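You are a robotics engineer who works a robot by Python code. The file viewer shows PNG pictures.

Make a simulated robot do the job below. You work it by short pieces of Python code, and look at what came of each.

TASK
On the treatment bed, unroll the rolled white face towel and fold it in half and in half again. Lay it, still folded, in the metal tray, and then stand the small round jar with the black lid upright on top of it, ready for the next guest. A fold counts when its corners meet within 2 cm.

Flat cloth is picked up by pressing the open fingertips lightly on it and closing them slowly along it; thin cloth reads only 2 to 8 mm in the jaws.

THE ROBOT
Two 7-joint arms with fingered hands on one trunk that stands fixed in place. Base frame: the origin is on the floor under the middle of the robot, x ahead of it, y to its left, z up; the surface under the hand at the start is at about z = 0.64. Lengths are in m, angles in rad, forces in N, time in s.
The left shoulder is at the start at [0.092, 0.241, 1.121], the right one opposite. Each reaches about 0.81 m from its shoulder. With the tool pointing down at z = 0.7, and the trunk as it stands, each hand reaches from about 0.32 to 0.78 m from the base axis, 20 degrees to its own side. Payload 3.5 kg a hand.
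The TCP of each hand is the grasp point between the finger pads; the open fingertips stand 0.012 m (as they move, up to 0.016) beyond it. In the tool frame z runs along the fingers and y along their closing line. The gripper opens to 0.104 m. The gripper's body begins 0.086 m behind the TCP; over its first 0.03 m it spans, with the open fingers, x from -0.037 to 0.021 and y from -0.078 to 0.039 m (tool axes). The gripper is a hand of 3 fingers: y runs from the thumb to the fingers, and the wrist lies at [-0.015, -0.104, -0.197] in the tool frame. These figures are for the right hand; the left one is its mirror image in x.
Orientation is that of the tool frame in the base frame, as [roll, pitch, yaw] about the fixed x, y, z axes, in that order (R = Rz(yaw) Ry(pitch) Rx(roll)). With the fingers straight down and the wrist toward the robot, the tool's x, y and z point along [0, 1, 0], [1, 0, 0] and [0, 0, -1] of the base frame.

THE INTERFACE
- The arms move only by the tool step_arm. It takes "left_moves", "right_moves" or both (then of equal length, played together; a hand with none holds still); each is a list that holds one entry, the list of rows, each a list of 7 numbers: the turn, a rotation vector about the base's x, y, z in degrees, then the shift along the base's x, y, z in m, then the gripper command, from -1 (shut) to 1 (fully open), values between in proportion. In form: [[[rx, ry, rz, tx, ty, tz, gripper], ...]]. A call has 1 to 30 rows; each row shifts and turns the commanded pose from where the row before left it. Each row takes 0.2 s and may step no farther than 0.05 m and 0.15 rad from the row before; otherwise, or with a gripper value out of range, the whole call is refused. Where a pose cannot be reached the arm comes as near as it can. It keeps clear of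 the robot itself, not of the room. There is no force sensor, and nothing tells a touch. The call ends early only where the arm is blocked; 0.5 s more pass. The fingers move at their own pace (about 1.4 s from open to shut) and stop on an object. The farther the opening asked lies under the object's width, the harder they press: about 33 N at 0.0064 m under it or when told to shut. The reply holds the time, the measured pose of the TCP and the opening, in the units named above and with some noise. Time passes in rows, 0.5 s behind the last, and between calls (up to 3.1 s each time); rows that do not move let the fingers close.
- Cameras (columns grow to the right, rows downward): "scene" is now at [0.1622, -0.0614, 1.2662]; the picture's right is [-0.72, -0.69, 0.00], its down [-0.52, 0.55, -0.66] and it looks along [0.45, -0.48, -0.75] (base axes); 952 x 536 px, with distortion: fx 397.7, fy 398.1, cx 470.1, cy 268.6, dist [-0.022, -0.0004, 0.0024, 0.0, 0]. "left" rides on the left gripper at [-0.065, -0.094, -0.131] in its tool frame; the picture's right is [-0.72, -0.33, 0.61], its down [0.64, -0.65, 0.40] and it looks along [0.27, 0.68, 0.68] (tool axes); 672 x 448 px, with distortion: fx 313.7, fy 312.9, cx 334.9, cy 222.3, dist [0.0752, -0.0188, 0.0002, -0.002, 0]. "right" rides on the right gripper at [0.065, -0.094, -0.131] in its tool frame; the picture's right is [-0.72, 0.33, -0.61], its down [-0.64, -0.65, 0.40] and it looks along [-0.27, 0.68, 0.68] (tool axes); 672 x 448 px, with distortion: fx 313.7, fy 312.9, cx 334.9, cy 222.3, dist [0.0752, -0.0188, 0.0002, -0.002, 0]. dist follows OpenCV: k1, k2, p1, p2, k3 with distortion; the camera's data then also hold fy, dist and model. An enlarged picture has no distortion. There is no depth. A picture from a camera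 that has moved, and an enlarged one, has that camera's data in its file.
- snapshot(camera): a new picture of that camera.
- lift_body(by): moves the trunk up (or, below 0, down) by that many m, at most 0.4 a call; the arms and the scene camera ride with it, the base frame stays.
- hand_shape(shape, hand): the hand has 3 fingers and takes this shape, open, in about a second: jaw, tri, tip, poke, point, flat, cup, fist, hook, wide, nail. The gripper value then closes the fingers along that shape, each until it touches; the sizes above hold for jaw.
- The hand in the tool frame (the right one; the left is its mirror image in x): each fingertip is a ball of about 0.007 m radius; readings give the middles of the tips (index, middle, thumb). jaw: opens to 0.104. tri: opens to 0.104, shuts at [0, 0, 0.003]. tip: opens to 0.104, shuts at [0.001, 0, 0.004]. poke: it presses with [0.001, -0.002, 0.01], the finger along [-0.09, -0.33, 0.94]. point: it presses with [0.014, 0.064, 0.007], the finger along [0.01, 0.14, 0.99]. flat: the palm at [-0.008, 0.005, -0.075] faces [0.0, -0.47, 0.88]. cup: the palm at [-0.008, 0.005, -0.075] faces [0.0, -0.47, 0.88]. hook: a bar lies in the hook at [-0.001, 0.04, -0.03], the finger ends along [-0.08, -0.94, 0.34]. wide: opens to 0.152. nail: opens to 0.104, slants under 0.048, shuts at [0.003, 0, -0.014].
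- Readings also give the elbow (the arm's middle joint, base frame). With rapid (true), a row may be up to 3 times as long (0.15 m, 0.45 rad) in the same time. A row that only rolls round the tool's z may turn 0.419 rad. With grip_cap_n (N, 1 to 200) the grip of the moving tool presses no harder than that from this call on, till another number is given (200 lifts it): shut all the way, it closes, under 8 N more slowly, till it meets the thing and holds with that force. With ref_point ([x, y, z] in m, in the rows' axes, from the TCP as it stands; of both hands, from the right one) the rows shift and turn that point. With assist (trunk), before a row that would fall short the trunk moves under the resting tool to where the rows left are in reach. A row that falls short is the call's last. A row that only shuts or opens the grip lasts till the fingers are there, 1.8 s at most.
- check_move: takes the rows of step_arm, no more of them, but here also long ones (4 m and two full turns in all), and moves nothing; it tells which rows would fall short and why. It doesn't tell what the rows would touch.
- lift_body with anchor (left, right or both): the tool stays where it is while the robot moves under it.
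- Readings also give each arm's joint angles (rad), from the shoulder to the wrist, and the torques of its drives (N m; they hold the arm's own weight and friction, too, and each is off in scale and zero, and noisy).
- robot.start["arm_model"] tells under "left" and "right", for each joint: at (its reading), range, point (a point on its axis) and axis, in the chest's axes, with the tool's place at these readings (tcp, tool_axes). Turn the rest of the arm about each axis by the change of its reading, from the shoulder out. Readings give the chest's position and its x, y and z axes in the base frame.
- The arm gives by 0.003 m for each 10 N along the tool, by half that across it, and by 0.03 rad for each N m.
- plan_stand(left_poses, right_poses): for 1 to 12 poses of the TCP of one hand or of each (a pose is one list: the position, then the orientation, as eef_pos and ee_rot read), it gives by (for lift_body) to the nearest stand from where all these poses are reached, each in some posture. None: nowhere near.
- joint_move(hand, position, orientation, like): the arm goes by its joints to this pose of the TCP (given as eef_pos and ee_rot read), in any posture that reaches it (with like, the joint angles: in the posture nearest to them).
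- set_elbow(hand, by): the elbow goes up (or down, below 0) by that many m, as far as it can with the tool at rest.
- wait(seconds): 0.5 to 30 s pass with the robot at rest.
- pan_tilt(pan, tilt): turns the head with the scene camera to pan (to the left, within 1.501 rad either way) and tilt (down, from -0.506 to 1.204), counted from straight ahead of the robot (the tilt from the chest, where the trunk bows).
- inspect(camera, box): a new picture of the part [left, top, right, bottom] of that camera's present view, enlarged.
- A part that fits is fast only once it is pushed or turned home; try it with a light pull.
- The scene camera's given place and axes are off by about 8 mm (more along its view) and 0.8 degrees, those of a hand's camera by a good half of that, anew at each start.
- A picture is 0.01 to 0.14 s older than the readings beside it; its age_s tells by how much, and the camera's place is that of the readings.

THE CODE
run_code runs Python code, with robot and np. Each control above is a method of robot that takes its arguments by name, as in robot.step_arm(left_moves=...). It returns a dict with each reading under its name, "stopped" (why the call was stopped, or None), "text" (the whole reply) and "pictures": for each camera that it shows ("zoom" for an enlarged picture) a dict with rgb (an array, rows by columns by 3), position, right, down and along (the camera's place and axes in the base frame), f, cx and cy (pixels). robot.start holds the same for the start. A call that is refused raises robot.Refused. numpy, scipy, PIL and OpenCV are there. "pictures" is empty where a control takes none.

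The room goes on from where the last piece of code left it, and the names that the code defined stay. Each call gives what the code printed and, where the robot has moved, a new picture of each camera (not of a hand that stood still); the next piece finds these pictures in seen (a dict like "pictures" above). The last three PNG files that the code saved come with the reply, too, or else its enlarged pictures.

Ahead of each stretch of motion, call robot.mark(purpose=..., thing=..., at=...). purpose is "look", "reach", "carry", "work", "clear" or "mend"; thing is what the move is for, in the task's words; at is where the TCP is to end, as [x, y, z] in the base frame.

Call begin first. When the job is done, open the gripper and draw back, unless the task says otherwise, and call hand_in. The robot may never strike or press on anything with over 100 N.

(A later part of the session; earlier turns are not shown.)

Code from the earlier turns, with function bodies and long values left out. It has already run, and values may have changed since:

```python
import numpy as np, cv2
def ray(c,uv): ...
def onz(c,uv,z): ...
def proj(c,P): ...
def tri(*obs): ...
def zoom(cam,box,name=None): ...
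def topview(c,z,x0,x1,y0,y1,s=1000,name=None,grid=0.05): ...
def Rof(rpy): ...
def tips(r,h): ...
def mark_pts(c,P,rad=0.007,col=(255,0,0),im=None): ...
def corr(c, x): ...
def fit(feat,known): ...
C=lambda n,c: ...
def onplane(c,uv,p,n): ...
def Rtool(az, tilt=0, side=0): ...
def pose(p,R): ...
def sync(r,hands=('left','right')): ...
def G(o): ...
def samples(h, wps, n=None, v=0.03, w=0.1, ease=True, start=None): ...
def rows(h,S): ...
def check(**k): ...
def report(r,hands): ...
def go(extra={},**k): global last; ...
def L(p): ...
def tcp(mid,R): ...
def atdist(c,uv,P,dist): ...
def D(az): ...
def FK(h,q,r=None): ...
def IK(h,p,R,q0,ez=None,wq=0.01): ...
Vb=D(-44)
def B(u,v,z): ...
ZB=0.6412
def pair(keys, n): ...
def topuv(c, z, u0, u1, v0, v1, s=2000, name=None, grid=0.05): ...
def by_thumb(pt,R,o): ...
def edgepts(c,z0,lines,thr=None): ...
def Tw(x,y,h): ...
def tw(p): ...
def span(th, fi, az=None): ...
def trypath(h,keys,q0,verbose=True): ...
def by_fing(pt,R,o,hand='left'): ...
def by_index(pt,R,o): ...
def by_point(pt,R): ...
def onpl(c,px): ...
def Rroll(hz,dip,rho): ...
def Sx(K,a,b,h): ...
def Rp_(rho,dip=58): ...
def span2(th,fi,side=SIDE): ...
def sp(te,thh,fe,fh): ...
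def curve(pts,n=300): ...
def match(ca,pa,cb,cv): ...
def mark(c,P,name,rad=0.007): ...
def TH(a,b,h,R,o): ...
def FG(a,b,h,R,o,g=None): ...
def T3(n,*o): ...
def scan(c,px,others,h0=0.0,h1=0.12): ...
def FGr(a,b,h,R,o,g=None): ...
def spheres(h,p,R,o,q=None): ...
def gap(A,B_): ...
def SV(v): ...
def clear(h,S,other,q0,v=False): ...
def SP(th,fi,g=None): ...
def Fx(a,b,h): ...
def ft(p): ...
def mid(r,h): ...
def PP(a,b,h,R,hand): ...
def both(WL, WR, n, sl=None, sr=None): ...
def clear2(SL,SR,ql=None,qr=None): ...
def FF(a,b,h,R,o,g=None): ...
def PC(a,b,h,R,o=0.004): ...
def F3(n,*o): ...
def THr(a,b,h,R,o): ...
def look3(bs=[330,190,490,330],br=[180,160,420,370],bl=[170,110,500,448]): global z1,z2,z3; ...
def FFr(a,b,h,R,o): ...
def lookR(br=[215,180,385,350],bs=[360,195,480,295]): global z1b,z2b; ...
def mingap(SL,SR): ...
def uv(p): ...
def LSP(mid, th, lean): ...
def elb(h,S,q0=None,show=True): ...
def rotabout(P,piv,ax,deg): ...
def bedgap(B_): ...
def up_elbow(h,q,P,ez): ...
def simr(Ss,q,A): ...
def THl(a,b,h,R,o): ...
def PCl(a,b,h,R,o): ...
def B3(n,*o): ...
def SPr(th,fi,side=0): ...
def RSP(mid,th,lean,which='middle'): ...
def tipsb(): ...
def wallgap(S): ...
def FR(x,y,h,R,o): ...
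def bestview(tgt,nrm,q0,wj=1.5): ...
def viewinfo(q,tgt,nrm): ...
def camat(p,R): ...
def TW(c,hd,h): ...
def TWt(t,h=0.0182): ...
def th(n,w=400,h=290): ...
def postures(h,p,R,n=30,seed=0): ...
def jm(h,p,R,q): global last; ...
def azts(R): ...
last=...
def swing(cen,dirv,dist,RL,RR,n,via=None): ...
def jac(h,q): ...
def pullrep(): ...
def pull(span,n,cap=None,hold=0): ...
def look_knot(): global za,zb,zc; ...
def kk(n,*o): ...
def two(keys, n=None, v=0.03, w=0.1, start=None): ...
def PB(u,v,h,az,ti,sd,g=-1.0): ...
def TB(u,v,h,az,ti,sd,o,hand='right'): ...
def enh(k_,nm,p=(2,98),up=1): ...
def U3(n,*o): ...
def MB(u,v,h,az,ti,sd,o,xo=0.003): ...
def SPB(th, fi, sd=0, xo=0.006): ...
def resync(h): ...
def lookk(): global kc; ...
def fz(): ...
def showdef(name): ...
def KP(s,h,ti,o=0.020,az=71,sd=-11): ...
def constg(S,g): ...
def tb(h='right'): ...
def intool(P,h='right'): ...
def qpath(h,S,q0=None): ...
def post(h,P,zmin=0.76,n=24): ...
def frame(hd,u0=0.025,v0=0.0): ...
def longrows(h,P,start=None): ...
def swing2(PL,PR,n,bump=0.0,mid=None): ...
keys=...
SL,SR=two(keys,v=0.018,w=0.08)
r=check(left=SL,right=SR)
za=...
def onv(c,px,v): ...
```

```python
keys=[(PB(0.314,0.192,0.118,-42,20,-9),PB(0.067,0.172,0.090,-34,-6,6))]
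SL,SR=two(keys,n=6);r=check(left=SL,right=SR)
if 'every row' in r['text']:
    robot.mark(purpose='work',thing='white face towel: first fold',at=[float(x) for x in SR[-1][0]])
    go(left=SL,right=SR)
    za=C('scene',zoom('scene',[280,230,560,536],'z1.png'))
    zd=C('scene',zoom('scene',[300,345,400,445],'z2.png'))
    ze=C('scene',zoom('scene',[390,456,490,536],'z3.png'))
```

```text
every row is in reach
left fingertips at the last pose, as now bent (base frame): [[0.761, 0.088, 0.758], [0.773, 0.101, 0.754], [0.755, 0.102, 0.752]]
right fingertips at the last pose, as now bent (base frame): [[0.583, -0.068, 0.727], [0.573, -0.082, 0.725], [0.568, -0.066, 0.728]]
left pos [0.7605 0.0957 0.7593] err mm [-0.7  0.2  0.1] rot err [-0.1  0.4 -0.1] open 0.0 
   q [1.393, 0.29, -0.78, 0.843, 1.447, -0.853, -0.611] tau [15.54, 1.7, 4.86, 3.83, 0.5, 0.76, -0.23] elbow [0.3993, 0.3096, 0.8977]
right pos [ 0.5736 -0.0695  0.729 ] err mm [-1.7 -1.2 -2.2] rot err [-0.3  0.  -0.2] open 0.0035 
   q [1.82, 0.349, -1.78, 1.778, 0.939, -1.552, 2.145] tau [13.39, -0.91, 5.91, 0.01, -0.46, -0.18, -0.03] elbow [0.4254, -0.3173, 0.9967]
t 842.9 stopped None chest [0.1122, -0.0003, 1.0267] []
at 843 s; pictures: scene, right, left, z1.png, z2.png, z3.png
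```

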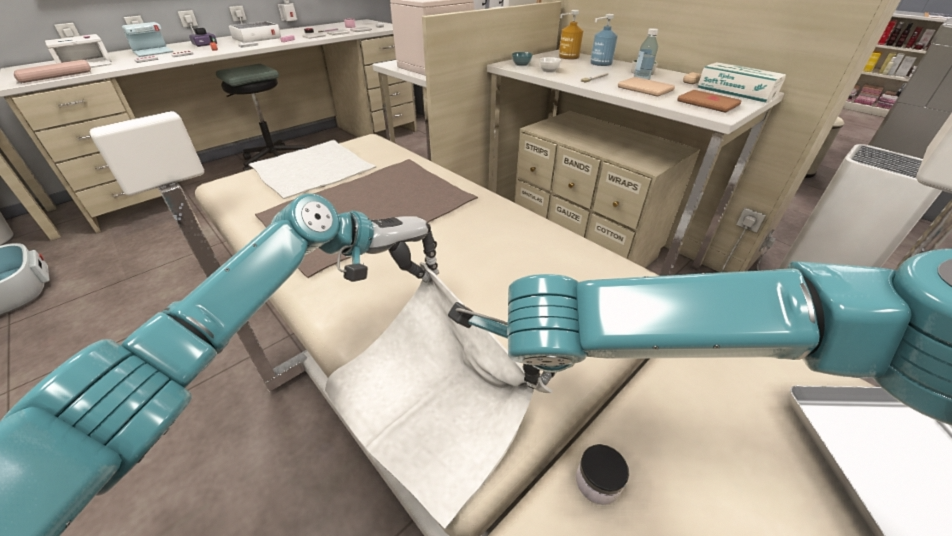

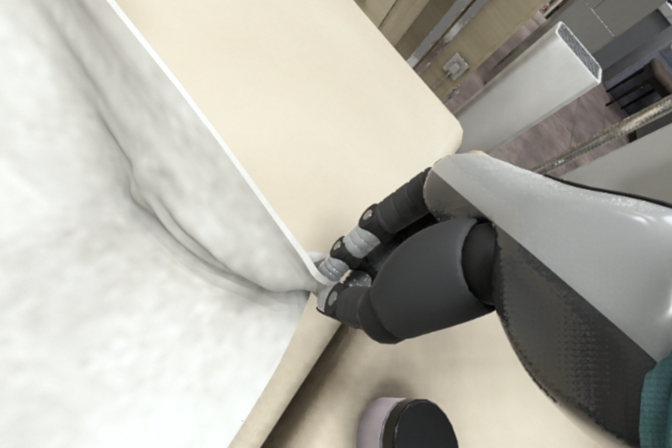

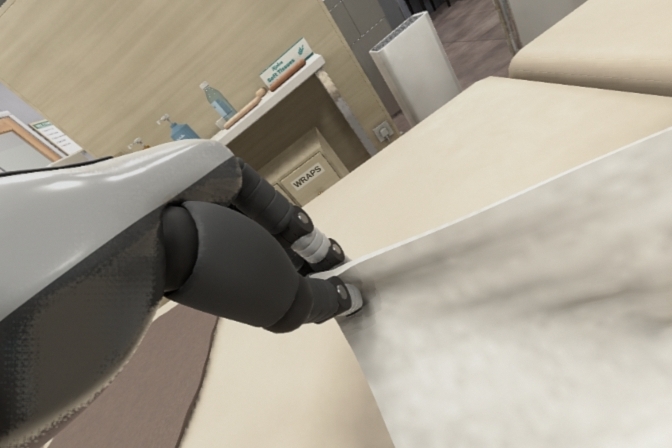

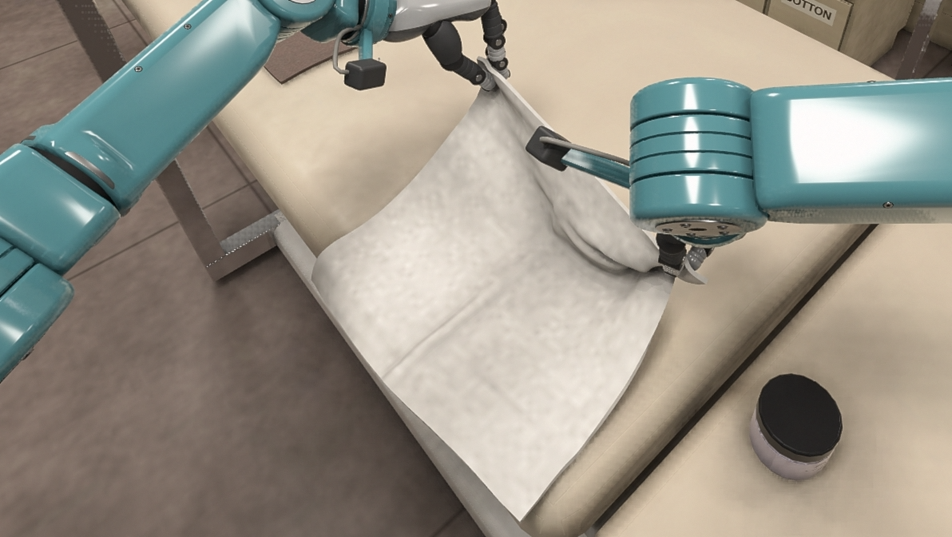

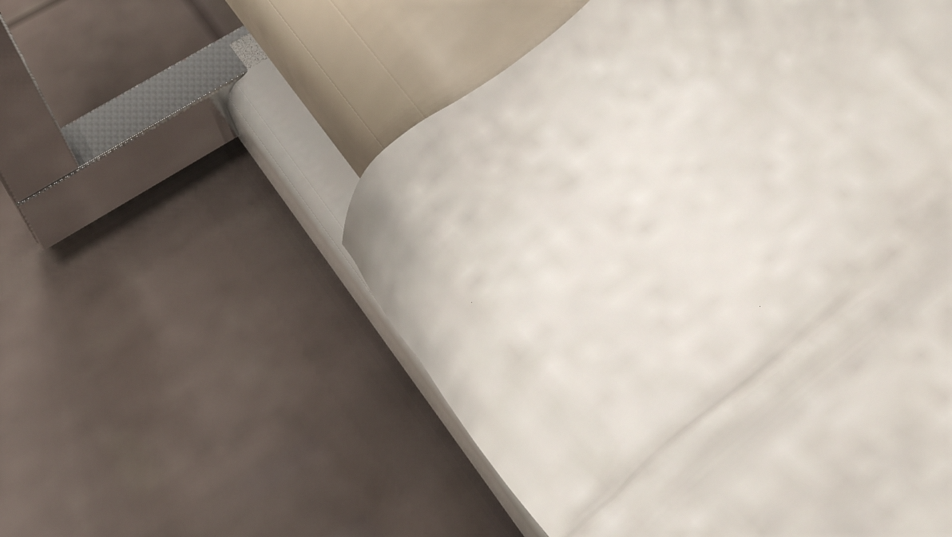

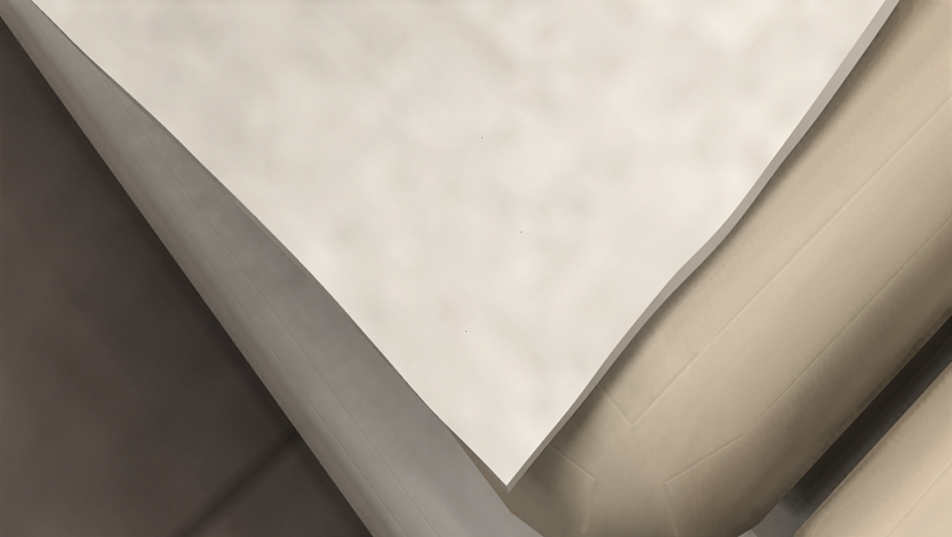

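```python
for px in [(507,484),(400,372),(300,262),(170,130),(35,0)]: print('hem',px,uv(onz(ze,px,ZB+0.003)).round(4))
for px in [(590,378),(665,290),(790,130)]: print('right edge',px,uv(onz(ze,px,ZB+0.0045)).round(4))
for px in [(548,535),(470,432),(395,328)]: print('hem',px,[uv(onz(zd,px,ZB+h)).round(4) for h in (0.0,-0.01)])
for px in [(343,243)]: print('K1',px,[uv(onz(zd,px,ZB+h)).round(4) for h in (0.0,-0.01,-0.02,-0.03)])
for px in [(400,137),(450,105),(520,62)]: print('left edge',px,uv(onz(zd,px,ZB+0.0045)).round(4))
print(uv(np.array(za['position'])))
```

```text
hem (507, 484) [ 0.0342 -0.0205  0.003 ]
hem (400, 372) [ 0.0619 -0.023   0.003 ]
hem (300, 262) [ 0.0902 -0.025   0.003 ]
hem (170, 130) [ 0.1278 -0.0289  0.003 ]
hem (35, 0) [ 0.1688 -0.0341  0.003 ]
right edge (590, 378) [0.0363 0.0018 0.0045]
right edge (665, 290) [0.0377 0.0223 0.0045]
right edge (790, 130) [0.042  0.0606 0.0045]
hem (548, 535) [array([ 0.1933, -0.0355,  0.    ]), array([ 0.1989, -0.034 , -0.01  ])]
hem (470, 432) [array([ 0.2334, -0.0355,  0.    ]), array([ 0.2398, -0.034 , -0.01  ])]
hem (395, 328) [array([ 0.2766, -0.0347,  0.    ]), array([ 0.2837, -0.0332, -0.01  ])]
K1 (343, 243) [array([ 0.3128, -0.032 ,  0.    ]), array([ 0.3206, -0.0305, -0.01  ]), array([ 0.3284, -0.0289, -0.02  ]), array([ 0.3362, -0.0273, -0.03  ])]
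left edge (400, 137) [ 0.3319 -0.0018  0.0045]
left edge (450, 105) [0.3321 0.0156 0.0045]
left edge (520, 62) [0.3317 0.0403 0.0045]
[-0.1136 -0.1173  0.5468]
at 843 s; pictures: none, as the robot has not moved
```

```python
keys=[(PB(0.306,0.218,0.111,-40,26,-8),PB(0.062,0.178,0.088,-33,-6,5))]
SL,SR=two(keys,n=5);r=check(left=SL,right=SR)
if 'every row' in r['text']:
    robot.mark(purpose='work',thing='white face towel: first fold',at=[float(x) for x in SR[-1][0]])
    go(left=SL,right=SR)
    za=C('scene',zoom('scene',[280,230,560,536],'z1.png'))
    zd=C('scene',zoom('scene',[300,345,400,445],'z2.png'))
    ze=C('scene',zoom('scene',[390,456,490,536],'z3.png'))
```

```text
every row is in reach
left fingertips at the last pose, as now bent (base frame): [[0.774, 0.064, 0.751], [0.786, 0.077, 0.747], [0.769, 0.077, 0.744]]
right fingertips at the last pose, as now bent (base frame): [[0.584, -0.076, 0.725], [0.574, -0.09, 0.723], [0.569, -0.074, 0.726]]
left pos [0.7767 0.0703 0.7515] err mm [ 2.3 -1.4 -0.7] rot err [ 0.3 -0.   0.1] open 0.0 
   q [1.34, 0.241, -0.752, 0.836, 1.433, -0.703, -0.656] tau [15.09, 0.29, 4.43, 3.99, 0.49, 0.81, -0.23] elbow [0.3975, 0.2933, 0.8856]
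right pos [ 0.5744 -0.077   0.7281] err mm [-1.7 -0.9 -1.1] rot err [-0.2 -0.3 -0.1] open 0.0035 
   q [1.822, 0.367, -1.785, 1.784, 0.934, -1.543, 2.115] tau [13.4, -0.13, 5.92, 0.28, -0.44, -0.23, 0.03] elbow [0.4219, -0.3236, 0.9983]
t 844.3 stopped None chest [0.1121, -0.0003, 1.0267] []
at 845 s; pictures: scene, right, left, z1.png, z2.png, z3.png
```

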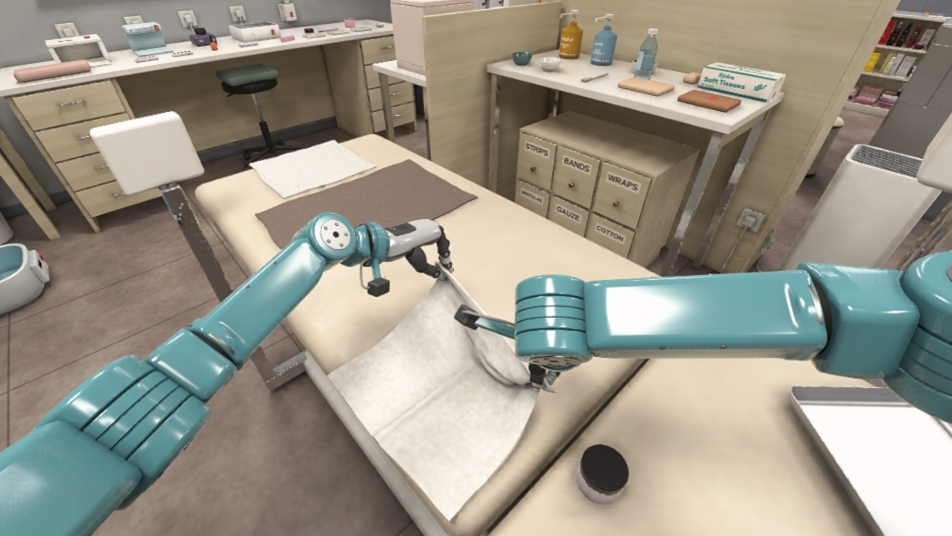

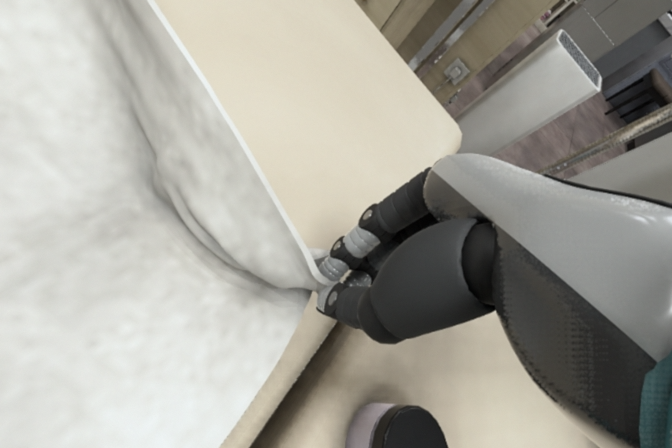

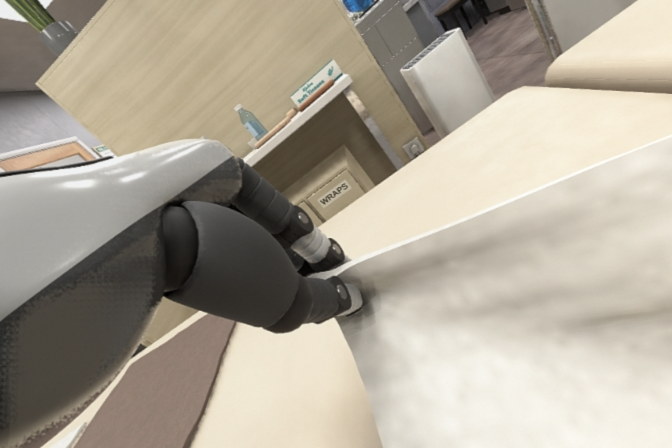

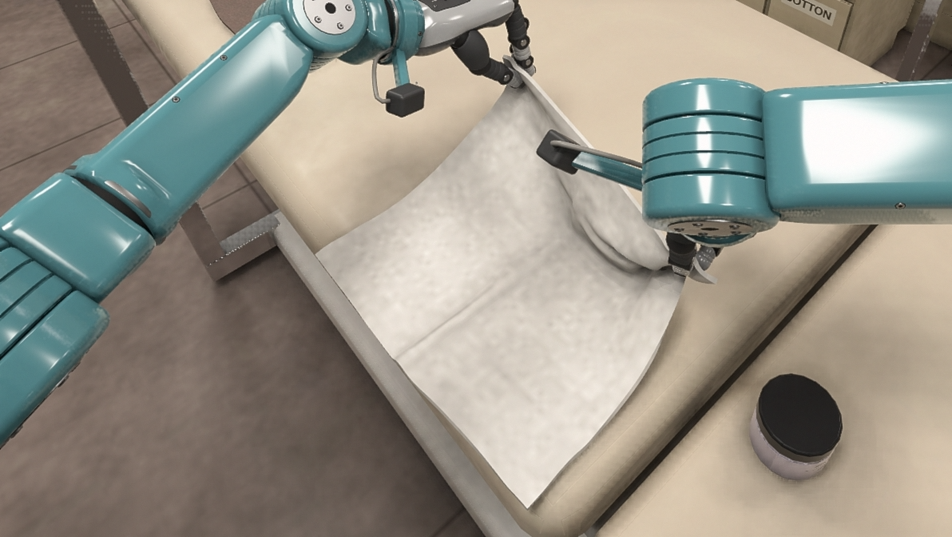

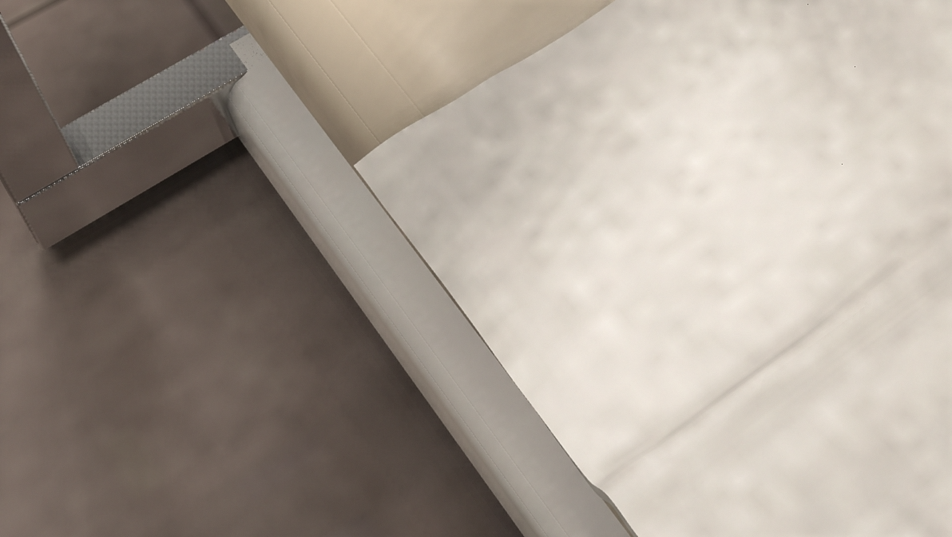

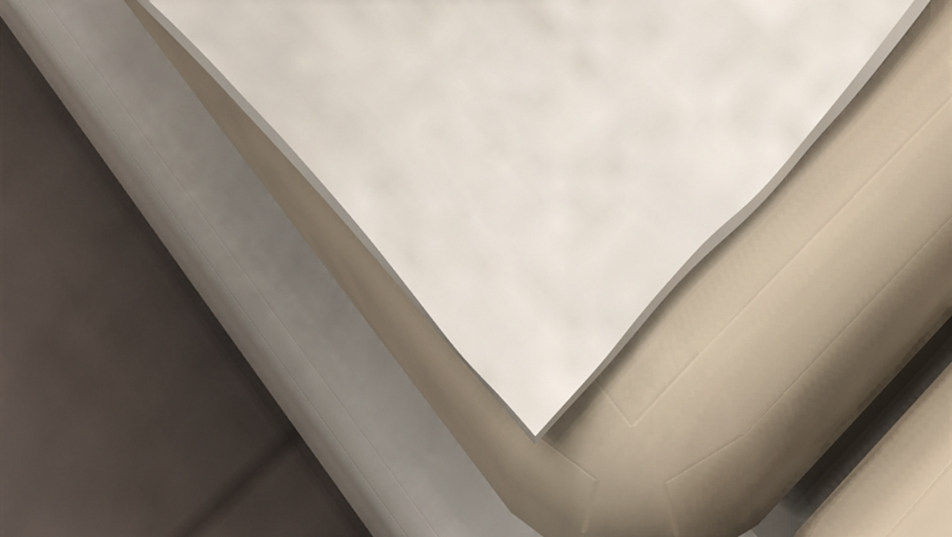

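```python
K2=uv(onz(ze,(535,435),ZB+0.004));K1=uv(onz(zd,(356,164),ZB+0.002));print(K2,K1,np.linalg.norm(K1-K2))
for px in [(620,340),(710,240),(830,110)]: print('right edge',px,uv(onz(ze,px,ZB+0.0045)).round(4))
for px in [(400,130),(480,82),(560,35)]: print('left edge',px,uv(onz(zd,px,ZB+0.0045)).round(4))
uL,uR=K1[0]-0.013,K2[0]+0.034
keys=[(PB(0.309,0.152,0.105,-42,22,-10),PB(0.065,0.126,0.088,-33,2,4)),
      (PB(uL-0.003,0.084,0.079,-44,27,-12),PB(uR-0.001,0.074,0.068,-32,16,4)),
      (PB(uL,0.026,0.040,-45,33,-12),PB(uR,0.028,0.037,-30,28,4))]
SL,SR=two(keys,v=0.016,w=0.08);print(len(SL),[round(float(np.linalg.norm(a[0]-b[0])),4) for a,b in zip(SL,SR)][::3]);r=check(left=SL,right=SR)
Q,er,ez=qpath('right',SR);print(Q[::3].round(2),er,ez);elb('left',SL);mg=mingap(SL,SR)
if 'every row' in r['text'] and mg>0.02 and Q[:,6].max()<2.9:
    robot.mark(purpose='work',thing='white face towel: first fold',at=[float(x) for x in SR[-1][0]])
    go(left=SL,right=SR)
    za=C('scene',zoom('scene',[280,260,580,536],'z1.png'))
```

```text
[ 0.0363 -0.0118  0.004 ] [ 0.3341 -0.016   0.002 ] 0.2978284392363913
right edge (620, 340) [0.0372 0.0101 0.0045]
right edge (710, 240) [0.0382 0.0347 0.0045]
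right edge (830, 110) [0.0392 0.0691 0.0045]
left edge (400, 130) [ 0.3342 -0.0005  0.0045]
left edge (480, 82) [0.3334 0.027  0.0045]
left edge (560, 35) [0.3323 0.0554 0.0045]
16 [0.2481, 0.2463, 0.2465, 0.2491, 0.2504, 0.2508]
every row is in reach
left fingertips at the last pose, as now bent (base frame): [[0.646, 0.208, 0.681], [0.659, 0.219, 0.676], [0.642, 0.22, 0.672]]
right fingertips at the last pose, as now bent (base frame): [[0.482, 0.035, 0.678], [0.474, 0.02, 0.677], [0.468, 0.035, 0.672]]
[[ 1.83  0.36 -1.78  1.78  0.94 -1.55  2.12]
 [ 1.82  0.26 -1.81  1.83  0.89 -1.66  2.23]
 [ 1.81  0.12 -1.87  1.85  0.82 -1.8   2.37]
 [ 1.75 -0.05 -1.96  1.8   0.74 -1.94  2.49]
 [ 1.73 -0.24 -2.11  1.71  0.74 -2.    2.62]
 [ 1.73 -0.38 -2.23  1.63  0.8  -2.    2.71]] 8.624805145012854e-07 0.9589809842450892
left elbow min z 0.812 end [0.273 0.407 0.812] wrist min z 0.784 q [ 0.81  0.63 -0.43  1.24  1.88 -0.87 -1.12] err 0.0000
gap 0.108 jar 0.085
left pos [0.6478 0.2153 0.681 ] err mm [ 1.  -0.6 -0.2] rot err [0.1 0.2 0.3] open 0.0 
   q [0.817, 0.637, -0.45, 1.244, 1.895, -0.853, -1.121] tau [10.38, 5.87, 5.67, 3.87, 0.76, 0.45, -0.24] elbow [0.2757, 0.4106, 0.8174]
right pos [0.4725 0.034  0.6775] err mm [-1.5 -0.1 -0.7] rot err [-0.1  0.1 -0.2] open 0.0036 
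   q [1.703, -0.363, -2.217, 1.63, 0.771, -2.016, 2.688] tau [9.94, -1.52, 4.82, 0.29, -0.33, -0.73, 0.0] elbow [0.3973, -0.1125, 0.9557]
t 848.1 stopped None chest [0.112, -0.0003, 1.0268] []
at 848 s; pictures: scene, right, left, z1.png
```

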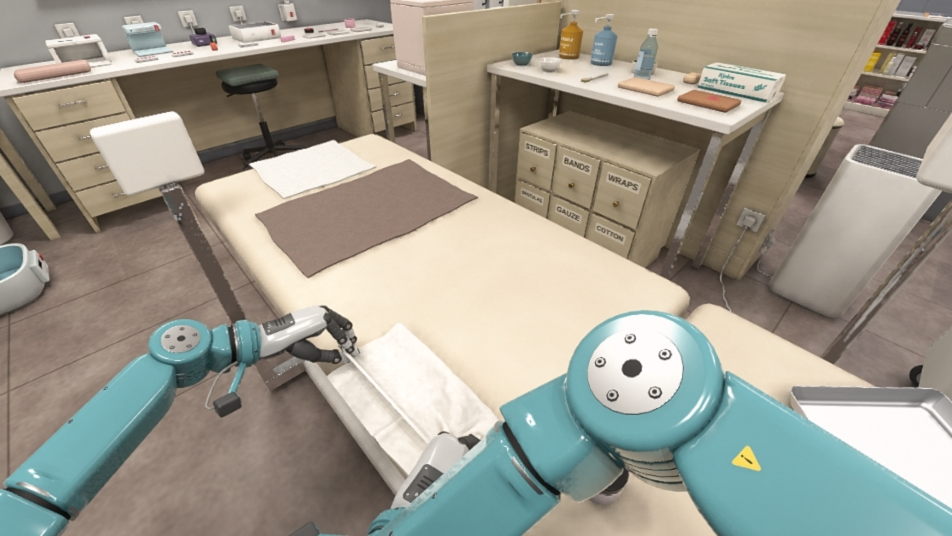

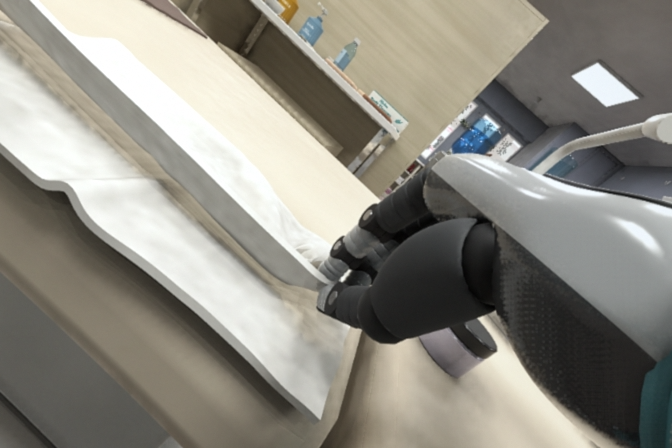

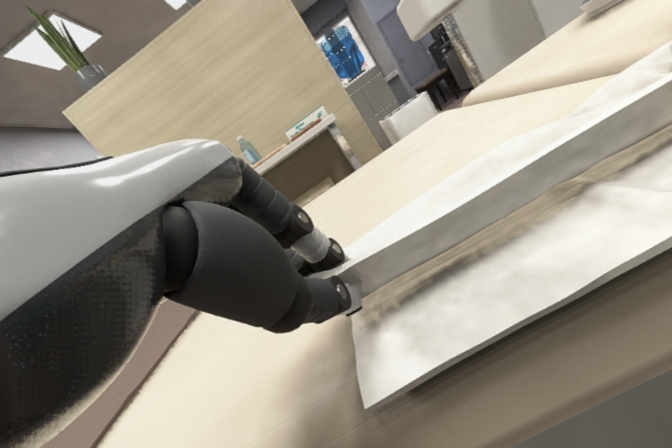

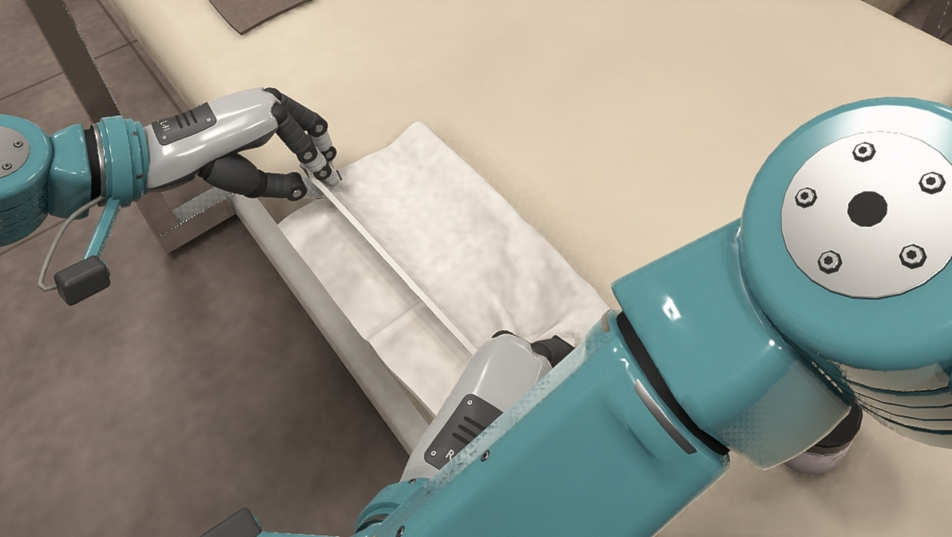

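```python
zl=C('left',zoom('left',[270,240,430,420],'z2.png'))
zr=C('right',zoom('right',[240,240,420,440],'z3.png'))
zs=C('scene',zoom('scene',[315,325,395,390],'z1.png'))
print('K1',uv(onz(C('left',seen['left']),(365,407),ZB+0.003)),'K2',uv(onz(C('right',seen['right']),(318,418),ZB+0.004)))
for o in [(-30,30,4),(-24,30,8),(-20,30,10),(-25,20,8),(-22,38,12)]:
    P=[PB(0.069,0.014,0.026,*o),PB(0.069,0.003,0.018,*o),PB(0.069,-0.025,0.02,*o)]
    r=robot.check_move(right_moves=[longrows('right',P)]);Q,er,ez=qpath('right',samples('right',P,v=0.01));print(o,r['text'].split('\n')[0][:200],Q[-1].round(2),round(er,4))
```

```text
K1 [ 0.3345 -0.0227  0.003 ] K2 [ 0.0382 -0.0134  0.004 ]
(-30, 30, 4) right hand would fall short: row 1, 2, 3 (row 1: joint 2, 6 at its end (1 is at the shoulder); short by 0.008 m and 0.017 rad; no clear posture reaches the last pose from here; it does with the tool t [ 1.62 -0.39 -2.19  1.61  0.7  -2.    2.66] 0.0146
(-24, 30, 8) right hand would fall short: row 3 (row 3: joint 2, 6 at its end (1 is at the shoulder); short by 0.024 m and 0.0 rad; another posture of the arm reaches the last pose; with assist the robot looks for [ 1.62 -0.39 -2.25  1.68  0.6  -2.    2.7 ] 0.008
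(-20, 30, 10) right hand would fall short: row 3 (row 3: joint 2, 6 at its end (1 is at the shoulder); short by 0.008 m and 0.0 rad; another posture of the arm reaches the last pose; with assist the robot looks for [ 1.63 -0.39 -2.29  1.73  0.54 -2.    2.72] 0.0039
(-25, 20, 8) every row is in reach [ 1.67 -0.38 -2.19  1.7   0.72 -1.93  2.72] 0.0
(-22, 38, 12) right hand would fall short: row 1, 2, 3 (row 1: joint 2, 6 at its end (1 is at the shoulder); short by 0.01 m and 0.157 rad; another posture of the arm reaches the last pose; with assist the robot lo [ 1.62 -0.39 -2.35  1.71  0.46 -2.    2.73] 0.0156
at 848 s; pictures: scene, z2.png, z3.png, z1.png
```

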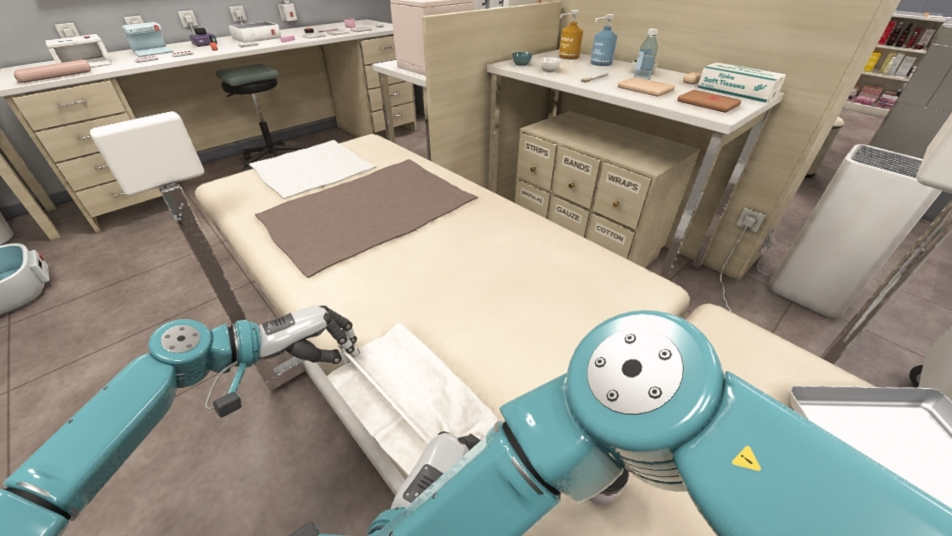

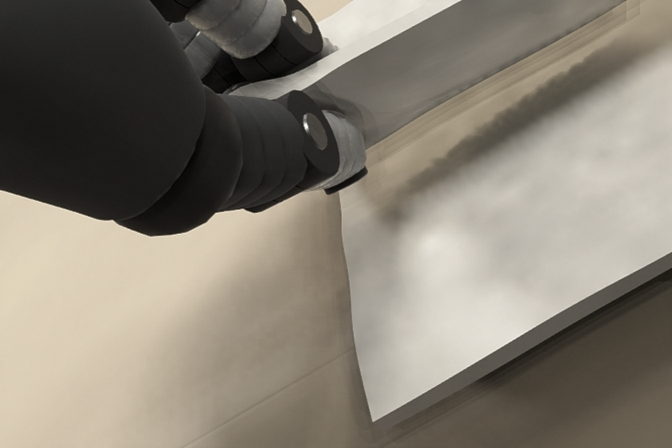

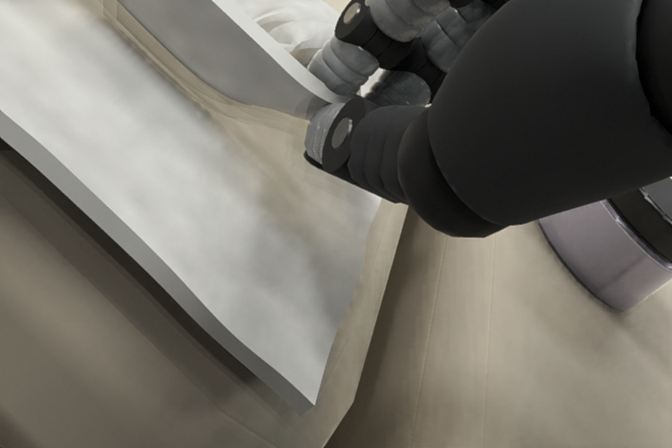

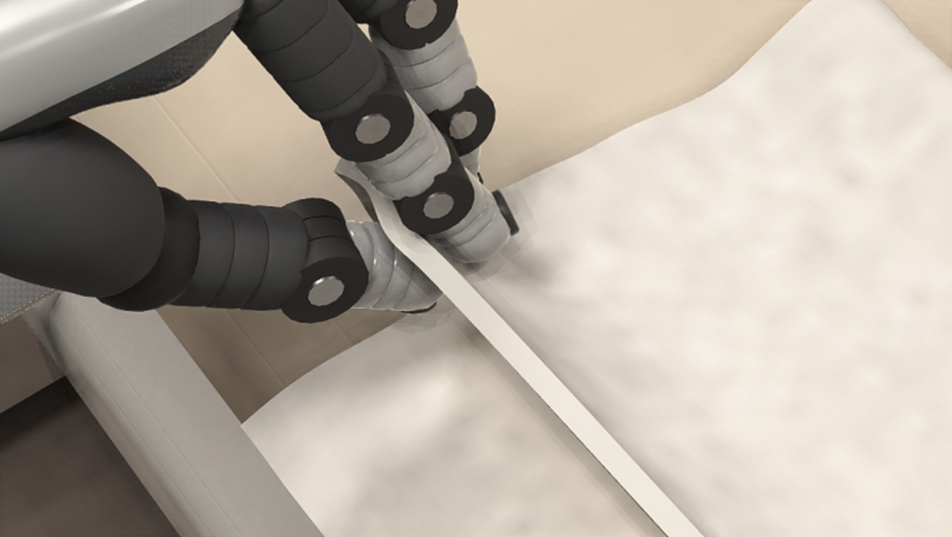

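```python
U3('K1',(zs,(243,425)),(zl,(374,421)))
P=U3('K3 tip',(zs,(338,168)),(zl,(222,95)));print(intool(P,'left').round(4))
def TH(h,u,v,hh,az,ti,sd,g=-1.0):
    R=Rtool(az,ti,sd);t=np.array(last[h+'_fingertips'][2]);return (B(u,v,ZB+hh)-R@t,R,g)
PL=TH('left',0.319,-0.0095,0.0130,-45,38,-12);PR=TH('right',0.070,-0.003,0.0140,-27,22,5)
print(uv(PL[0]),uv(PR[0]),np.linalg.norm(PL[0]-PR[0]))
SL,SR=two([(PL,PR)],n=6);r=check(left=SL,right=SR)
if 'every row' in r['text']:
    robot.mark(purpose='work',thing='white face towel: first fold',at=[float(x) for x in SR[-1][0]])
    go(left=SL,right=SR);tb('left');tb('right')
    zs=C('scene',zoom('scene',[305,310,465,470],'z1.png'))
    zl=C('left',zoom('left',[260,220,430,390],'z2.png'))
    zr=C('right',zoom('right',[230,220,430,400],'z3.png'))
```

```text
K1 [ 0.3375 -0.0166 -0.0033] [0.0001, 0.0001]
K3 tip [0.3327 0.015  0.0531] [0.0004, 0.0004]
[ 0.0072 -0.0032 -0.0198]
[ 0.3198 -0.0034  0.0227] [0.0714 0.0011 0.0185] 0.2484576561397359
every row is in reach
left fingertips at the last pose, as now bent (base frame): [[0.624, 0.228, 0.664], [0.637, 0.239, 0.66], [0.621, 0.239, 0.654]]
right fingertips at the last pose, as now bent (base frame): [[0.463, 0.055, 0.658], [0.456, 0.04, 0.657], [0.449, 0.054, 0.654]]
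left pos [0.6262 0.2349 0.6651] err mm [ 1.5 -0.5  1.2] rot err [-0.1  0.2  0.1] open 0.0 
   q [0.695, 0.627, -0.328, 1.223, 2.021, -0.909, -1.325] tau [9.9, 5.99, 5.05, 3.78, 0.91, 0.16, -0.24] elbow [0.2499, 0.4098, 0.798]
right pos [0.4525 0.0527 0.6586] err mm [-2.9 -0.9 -1.1] rot err [-0.1  0.2 -0. ] open 0.0036 
   q [1.588, -0.305, -2.133, 1.655, 0.621, -2.007, 2.597] tau [10.34, -2.77, 4.91, 1.1, -0.48, -0.51, 0.04] elbow [0.3977, -0.1259, 0.9231]
t 849.8 stopped None chest [0.1128, -0.0003, 1.0269] []
[array([0.3137, 0.0019, 0.0238]), array([0.3312, 0.0048, 0.0192]), array([ 0.3196, -0.0081,  0.0142])]
[array([0.0769, 0.0051, 0.018 ]), array([0.0606, 0.0108, 0.016 ]), array([ 0.0673, -0.0045,  0.0129])]
at 850 s; pictures: scene, right, left, z1.png, z2.png, z3.png
```

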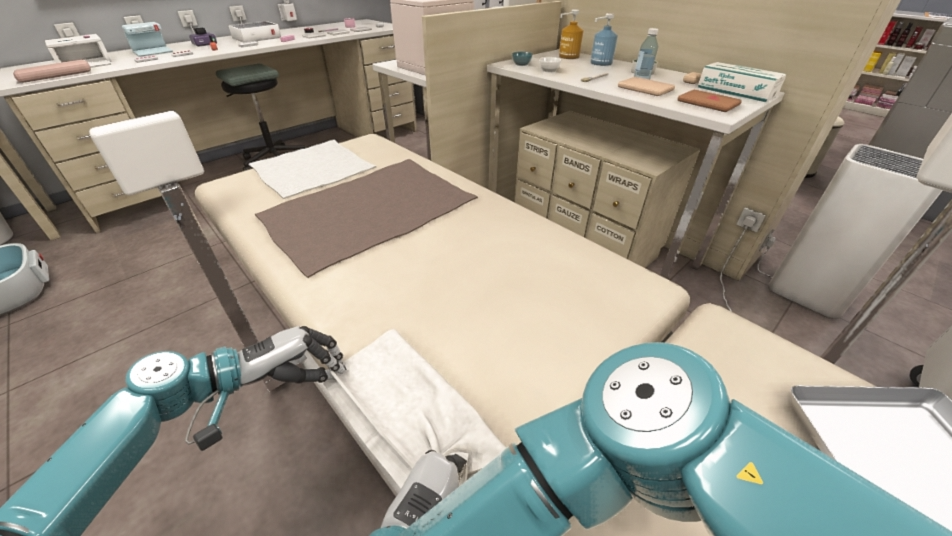

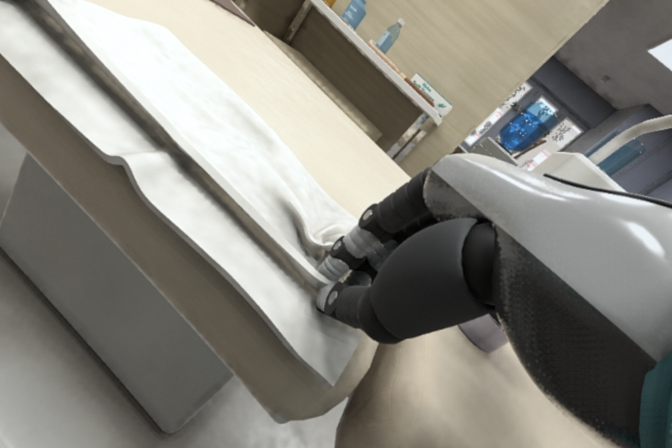

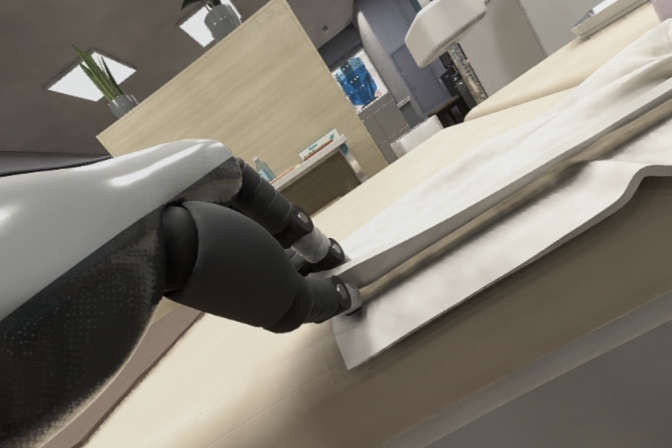

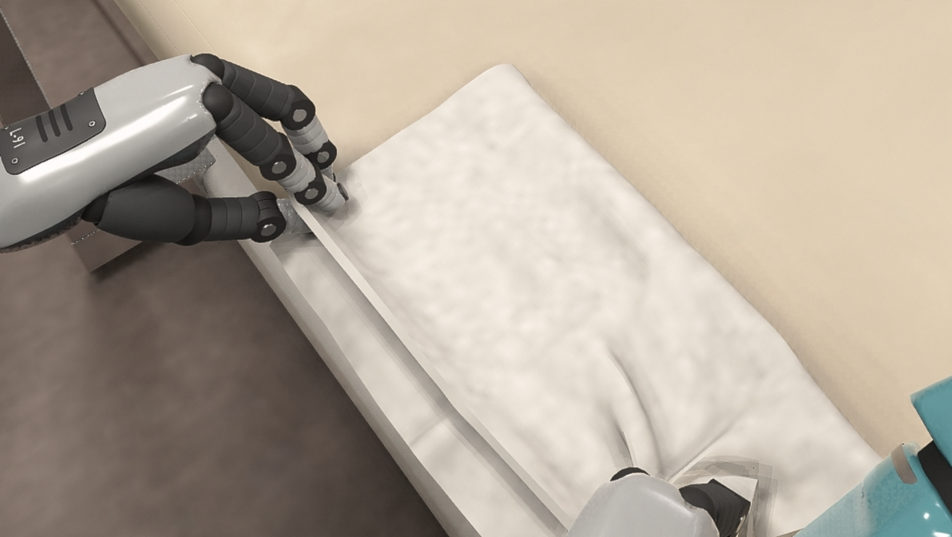

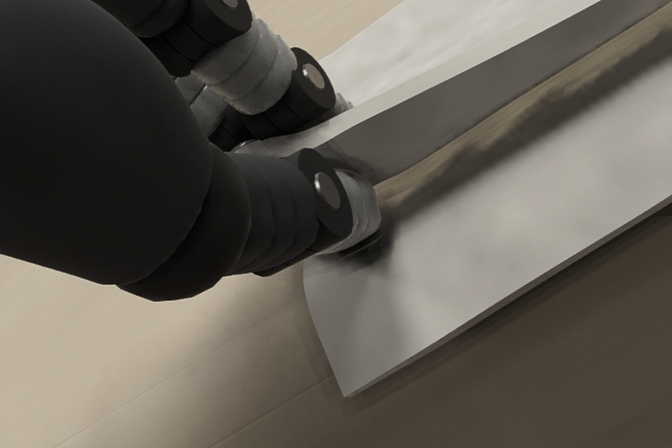

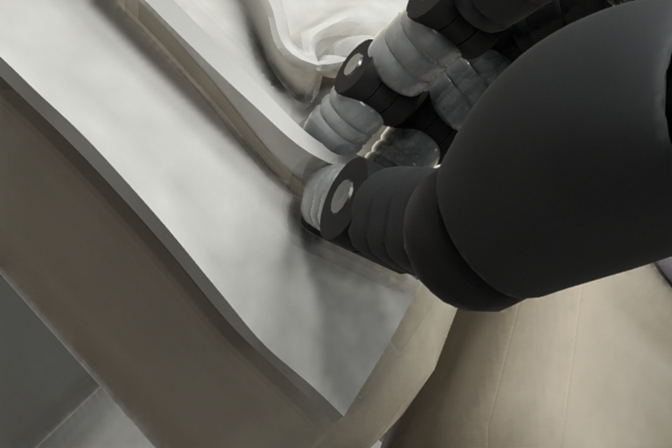

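```python
U3('K1',(zs,(272,243)),(zl,(347,397)))
for h in (0.004,0,-0.005,-0.01): print(h,'K2',uv(onz(zr,(345,412),ZB+h)).round(4),'K1',uv(onz(zl,(347,397),ZB+h)).round(4))
cs=C('scene',seen['scene']);cr=C('right',seen['right']);cl=C('left',seen['left'])
U3('hem mid',(zs,(410,445)),(cl,(642,170)),(cr,(122,158)))
el=curve([(245,148),(300,137),(350,112),(450,62),(570,0)])
for px in [(308,218),(335,250),(370,292)]:
    P,e=scan(zs,px,[(zl,el)],0.0,0.06);print('top edge',px,uv(P).round(4),e)
er_=curve([(150,0),(200,45),(260,105),(300,138),(335,157)])
for px in [(500,455),(540,500),(565,525)]:
    P,e=scan(zs,px,[(zr,er_)],0.0,0.06);print('top edge',px,uv(P).round(4),e)
for px in [(510,68),(600,160),(690,245),(780,340),(870,450)]: print('crease',uv(onz(zs,px,ZB+0.012)).round(3))
print(uv(onz(zs,(400,135),ZB+0.009)).round(4))
```

```text
K1 [ 0.3393 -0.0238 -0.0148] [0.0004, 0.0004]
0.004 K2 [ 0.0413 -0.0362  0.004 ] K1 [ 0.3286 -0.054   0.004 ]
0 K2 [ 0.0397 -0.0319  0.    ] K1 [ 0.331  -0.0475  0.    ]
-0.005 K2 [ 0.0378 -0.0265 -0.005 ] K1 [ 0.3339 -0.0393 -0.005 ]
-0.01 K2 [ 0.0358 -0.0211 -0.01  ] K1 [ 0.3369 -0.0311 -0.01  ]
hem mid [ 0.1904 -0.0336  0.0034] [0.0017, 0.0018, 0.0004]
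top edge (308, 218) [ 0.3054 -0.0122  0.028 ] 0.0001
top edge (335, 250) [ 0.283  -0.0114  0.0255] 0.0002
top edge (370, 292) [ 0.258  -0.0096  0.018 ] 0.0068
top edge (500, 455) [ 0.147  -0.0136  0.0335] 0.0258
top edge (540, 500) [ 0.1283 -0.0097  0.019 ] 0.0026
top edge (565, 525) [ 0.1141 -0.0082  0.018 ] 0.0001
crease [0.331 0.117 0.012]
crease [0.249 0.114 0.012]
crease [0.181 0.114 0.012]
crease [0.116 0.111 0.012]
crease [0.054 0.103 0.012]
[0.3344 0.051  0.009 ]
at 850 s; pictures: none, as the robot has not moved
```

```python
keys=[(PB(0.318,0.045,0.068,-45,30,-12),PB(0.070,0.045,0.062,-30,16,5)),
      (PB(0.313,0.120,0.118,-43,24,-10),PB(0.066,0.105,0.098,-32,4,5)),
      (PB(0.306,0.224,0.111,-40,27,-8),PB(0.062,0.184,0.088,-33,-6,5))]
SL,SR=two(keys,v=0.02,w=0.08);print(len(SL),[round(float(np.linalg.norm(a[0]-b[0])),4) for a,b in zip(SL,SR)][::3]);r=check(left=SL,right=SR)
if 'every row' in r['text']:
    robot.mark(purpose='mend',thing='white face towel: first fold fell short',at=[float(x) for x in SR[-1][0]])
    go(left=SL,right=SR)
    za=C('scene',zoom('scene',[280,230,560,536],'z1.png'))
    zd=C('scene',zoom('scene',[300,345,400,445],'z2.png'))
    ze=C('scene',zoom('scene',[390,456,490,536],'z3.png'))
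```

```text
16 [0.2484, 0.2481, 0.248, 0.2483, 0.2483, 0.2483]
every row is in reach
left fingertips at the last pose, as now bent (base frame): [[0.779, 0.06, 0.751], [0.791, 0.073, 0.748], [0.773, 0.072, 0.744]]
right fingertips at the last pose, as now bent (base frame): [[0.588, -0.079, 0.725], [0.578, -0.094, 0.723], [0.573, -0.078, 0.726]]
left pos [0.7794 0.0678 0.7533] err mm [0.7 0.3 1.1] rot err [-0.   0.1  0.1] open 0.0 
   q [1.346, 0.229, -0.754, 0.813, 1.464, -0.684, -0.688] tau [15.37, 1.02, 4.62, 4.14, 0.51, 0.74, -0.23] elbow [0.3985, 0.2894, 0.8847]
right pos [ 0.5793 -0.0807  0.7276] err mm [-1.1 -0.5 -1.6] rot err [ 0.2 -0.1 -0.1] open 0.0035 
   q [1.747, 0.391, -1.691, 1.777, 0.881, -1.588, 2.051] tau [13.69, -0.53, 6.06, 0.9, -0.52, -0.27, 0.05] elbow [0.4163, -0.3318, 0.9787]
t 853.5 stopped None chest [0.1126, -0.0002, 1.0273] []
at 854 s; pictures: scene, right, left, z1.png, z2.png, z3.png
```

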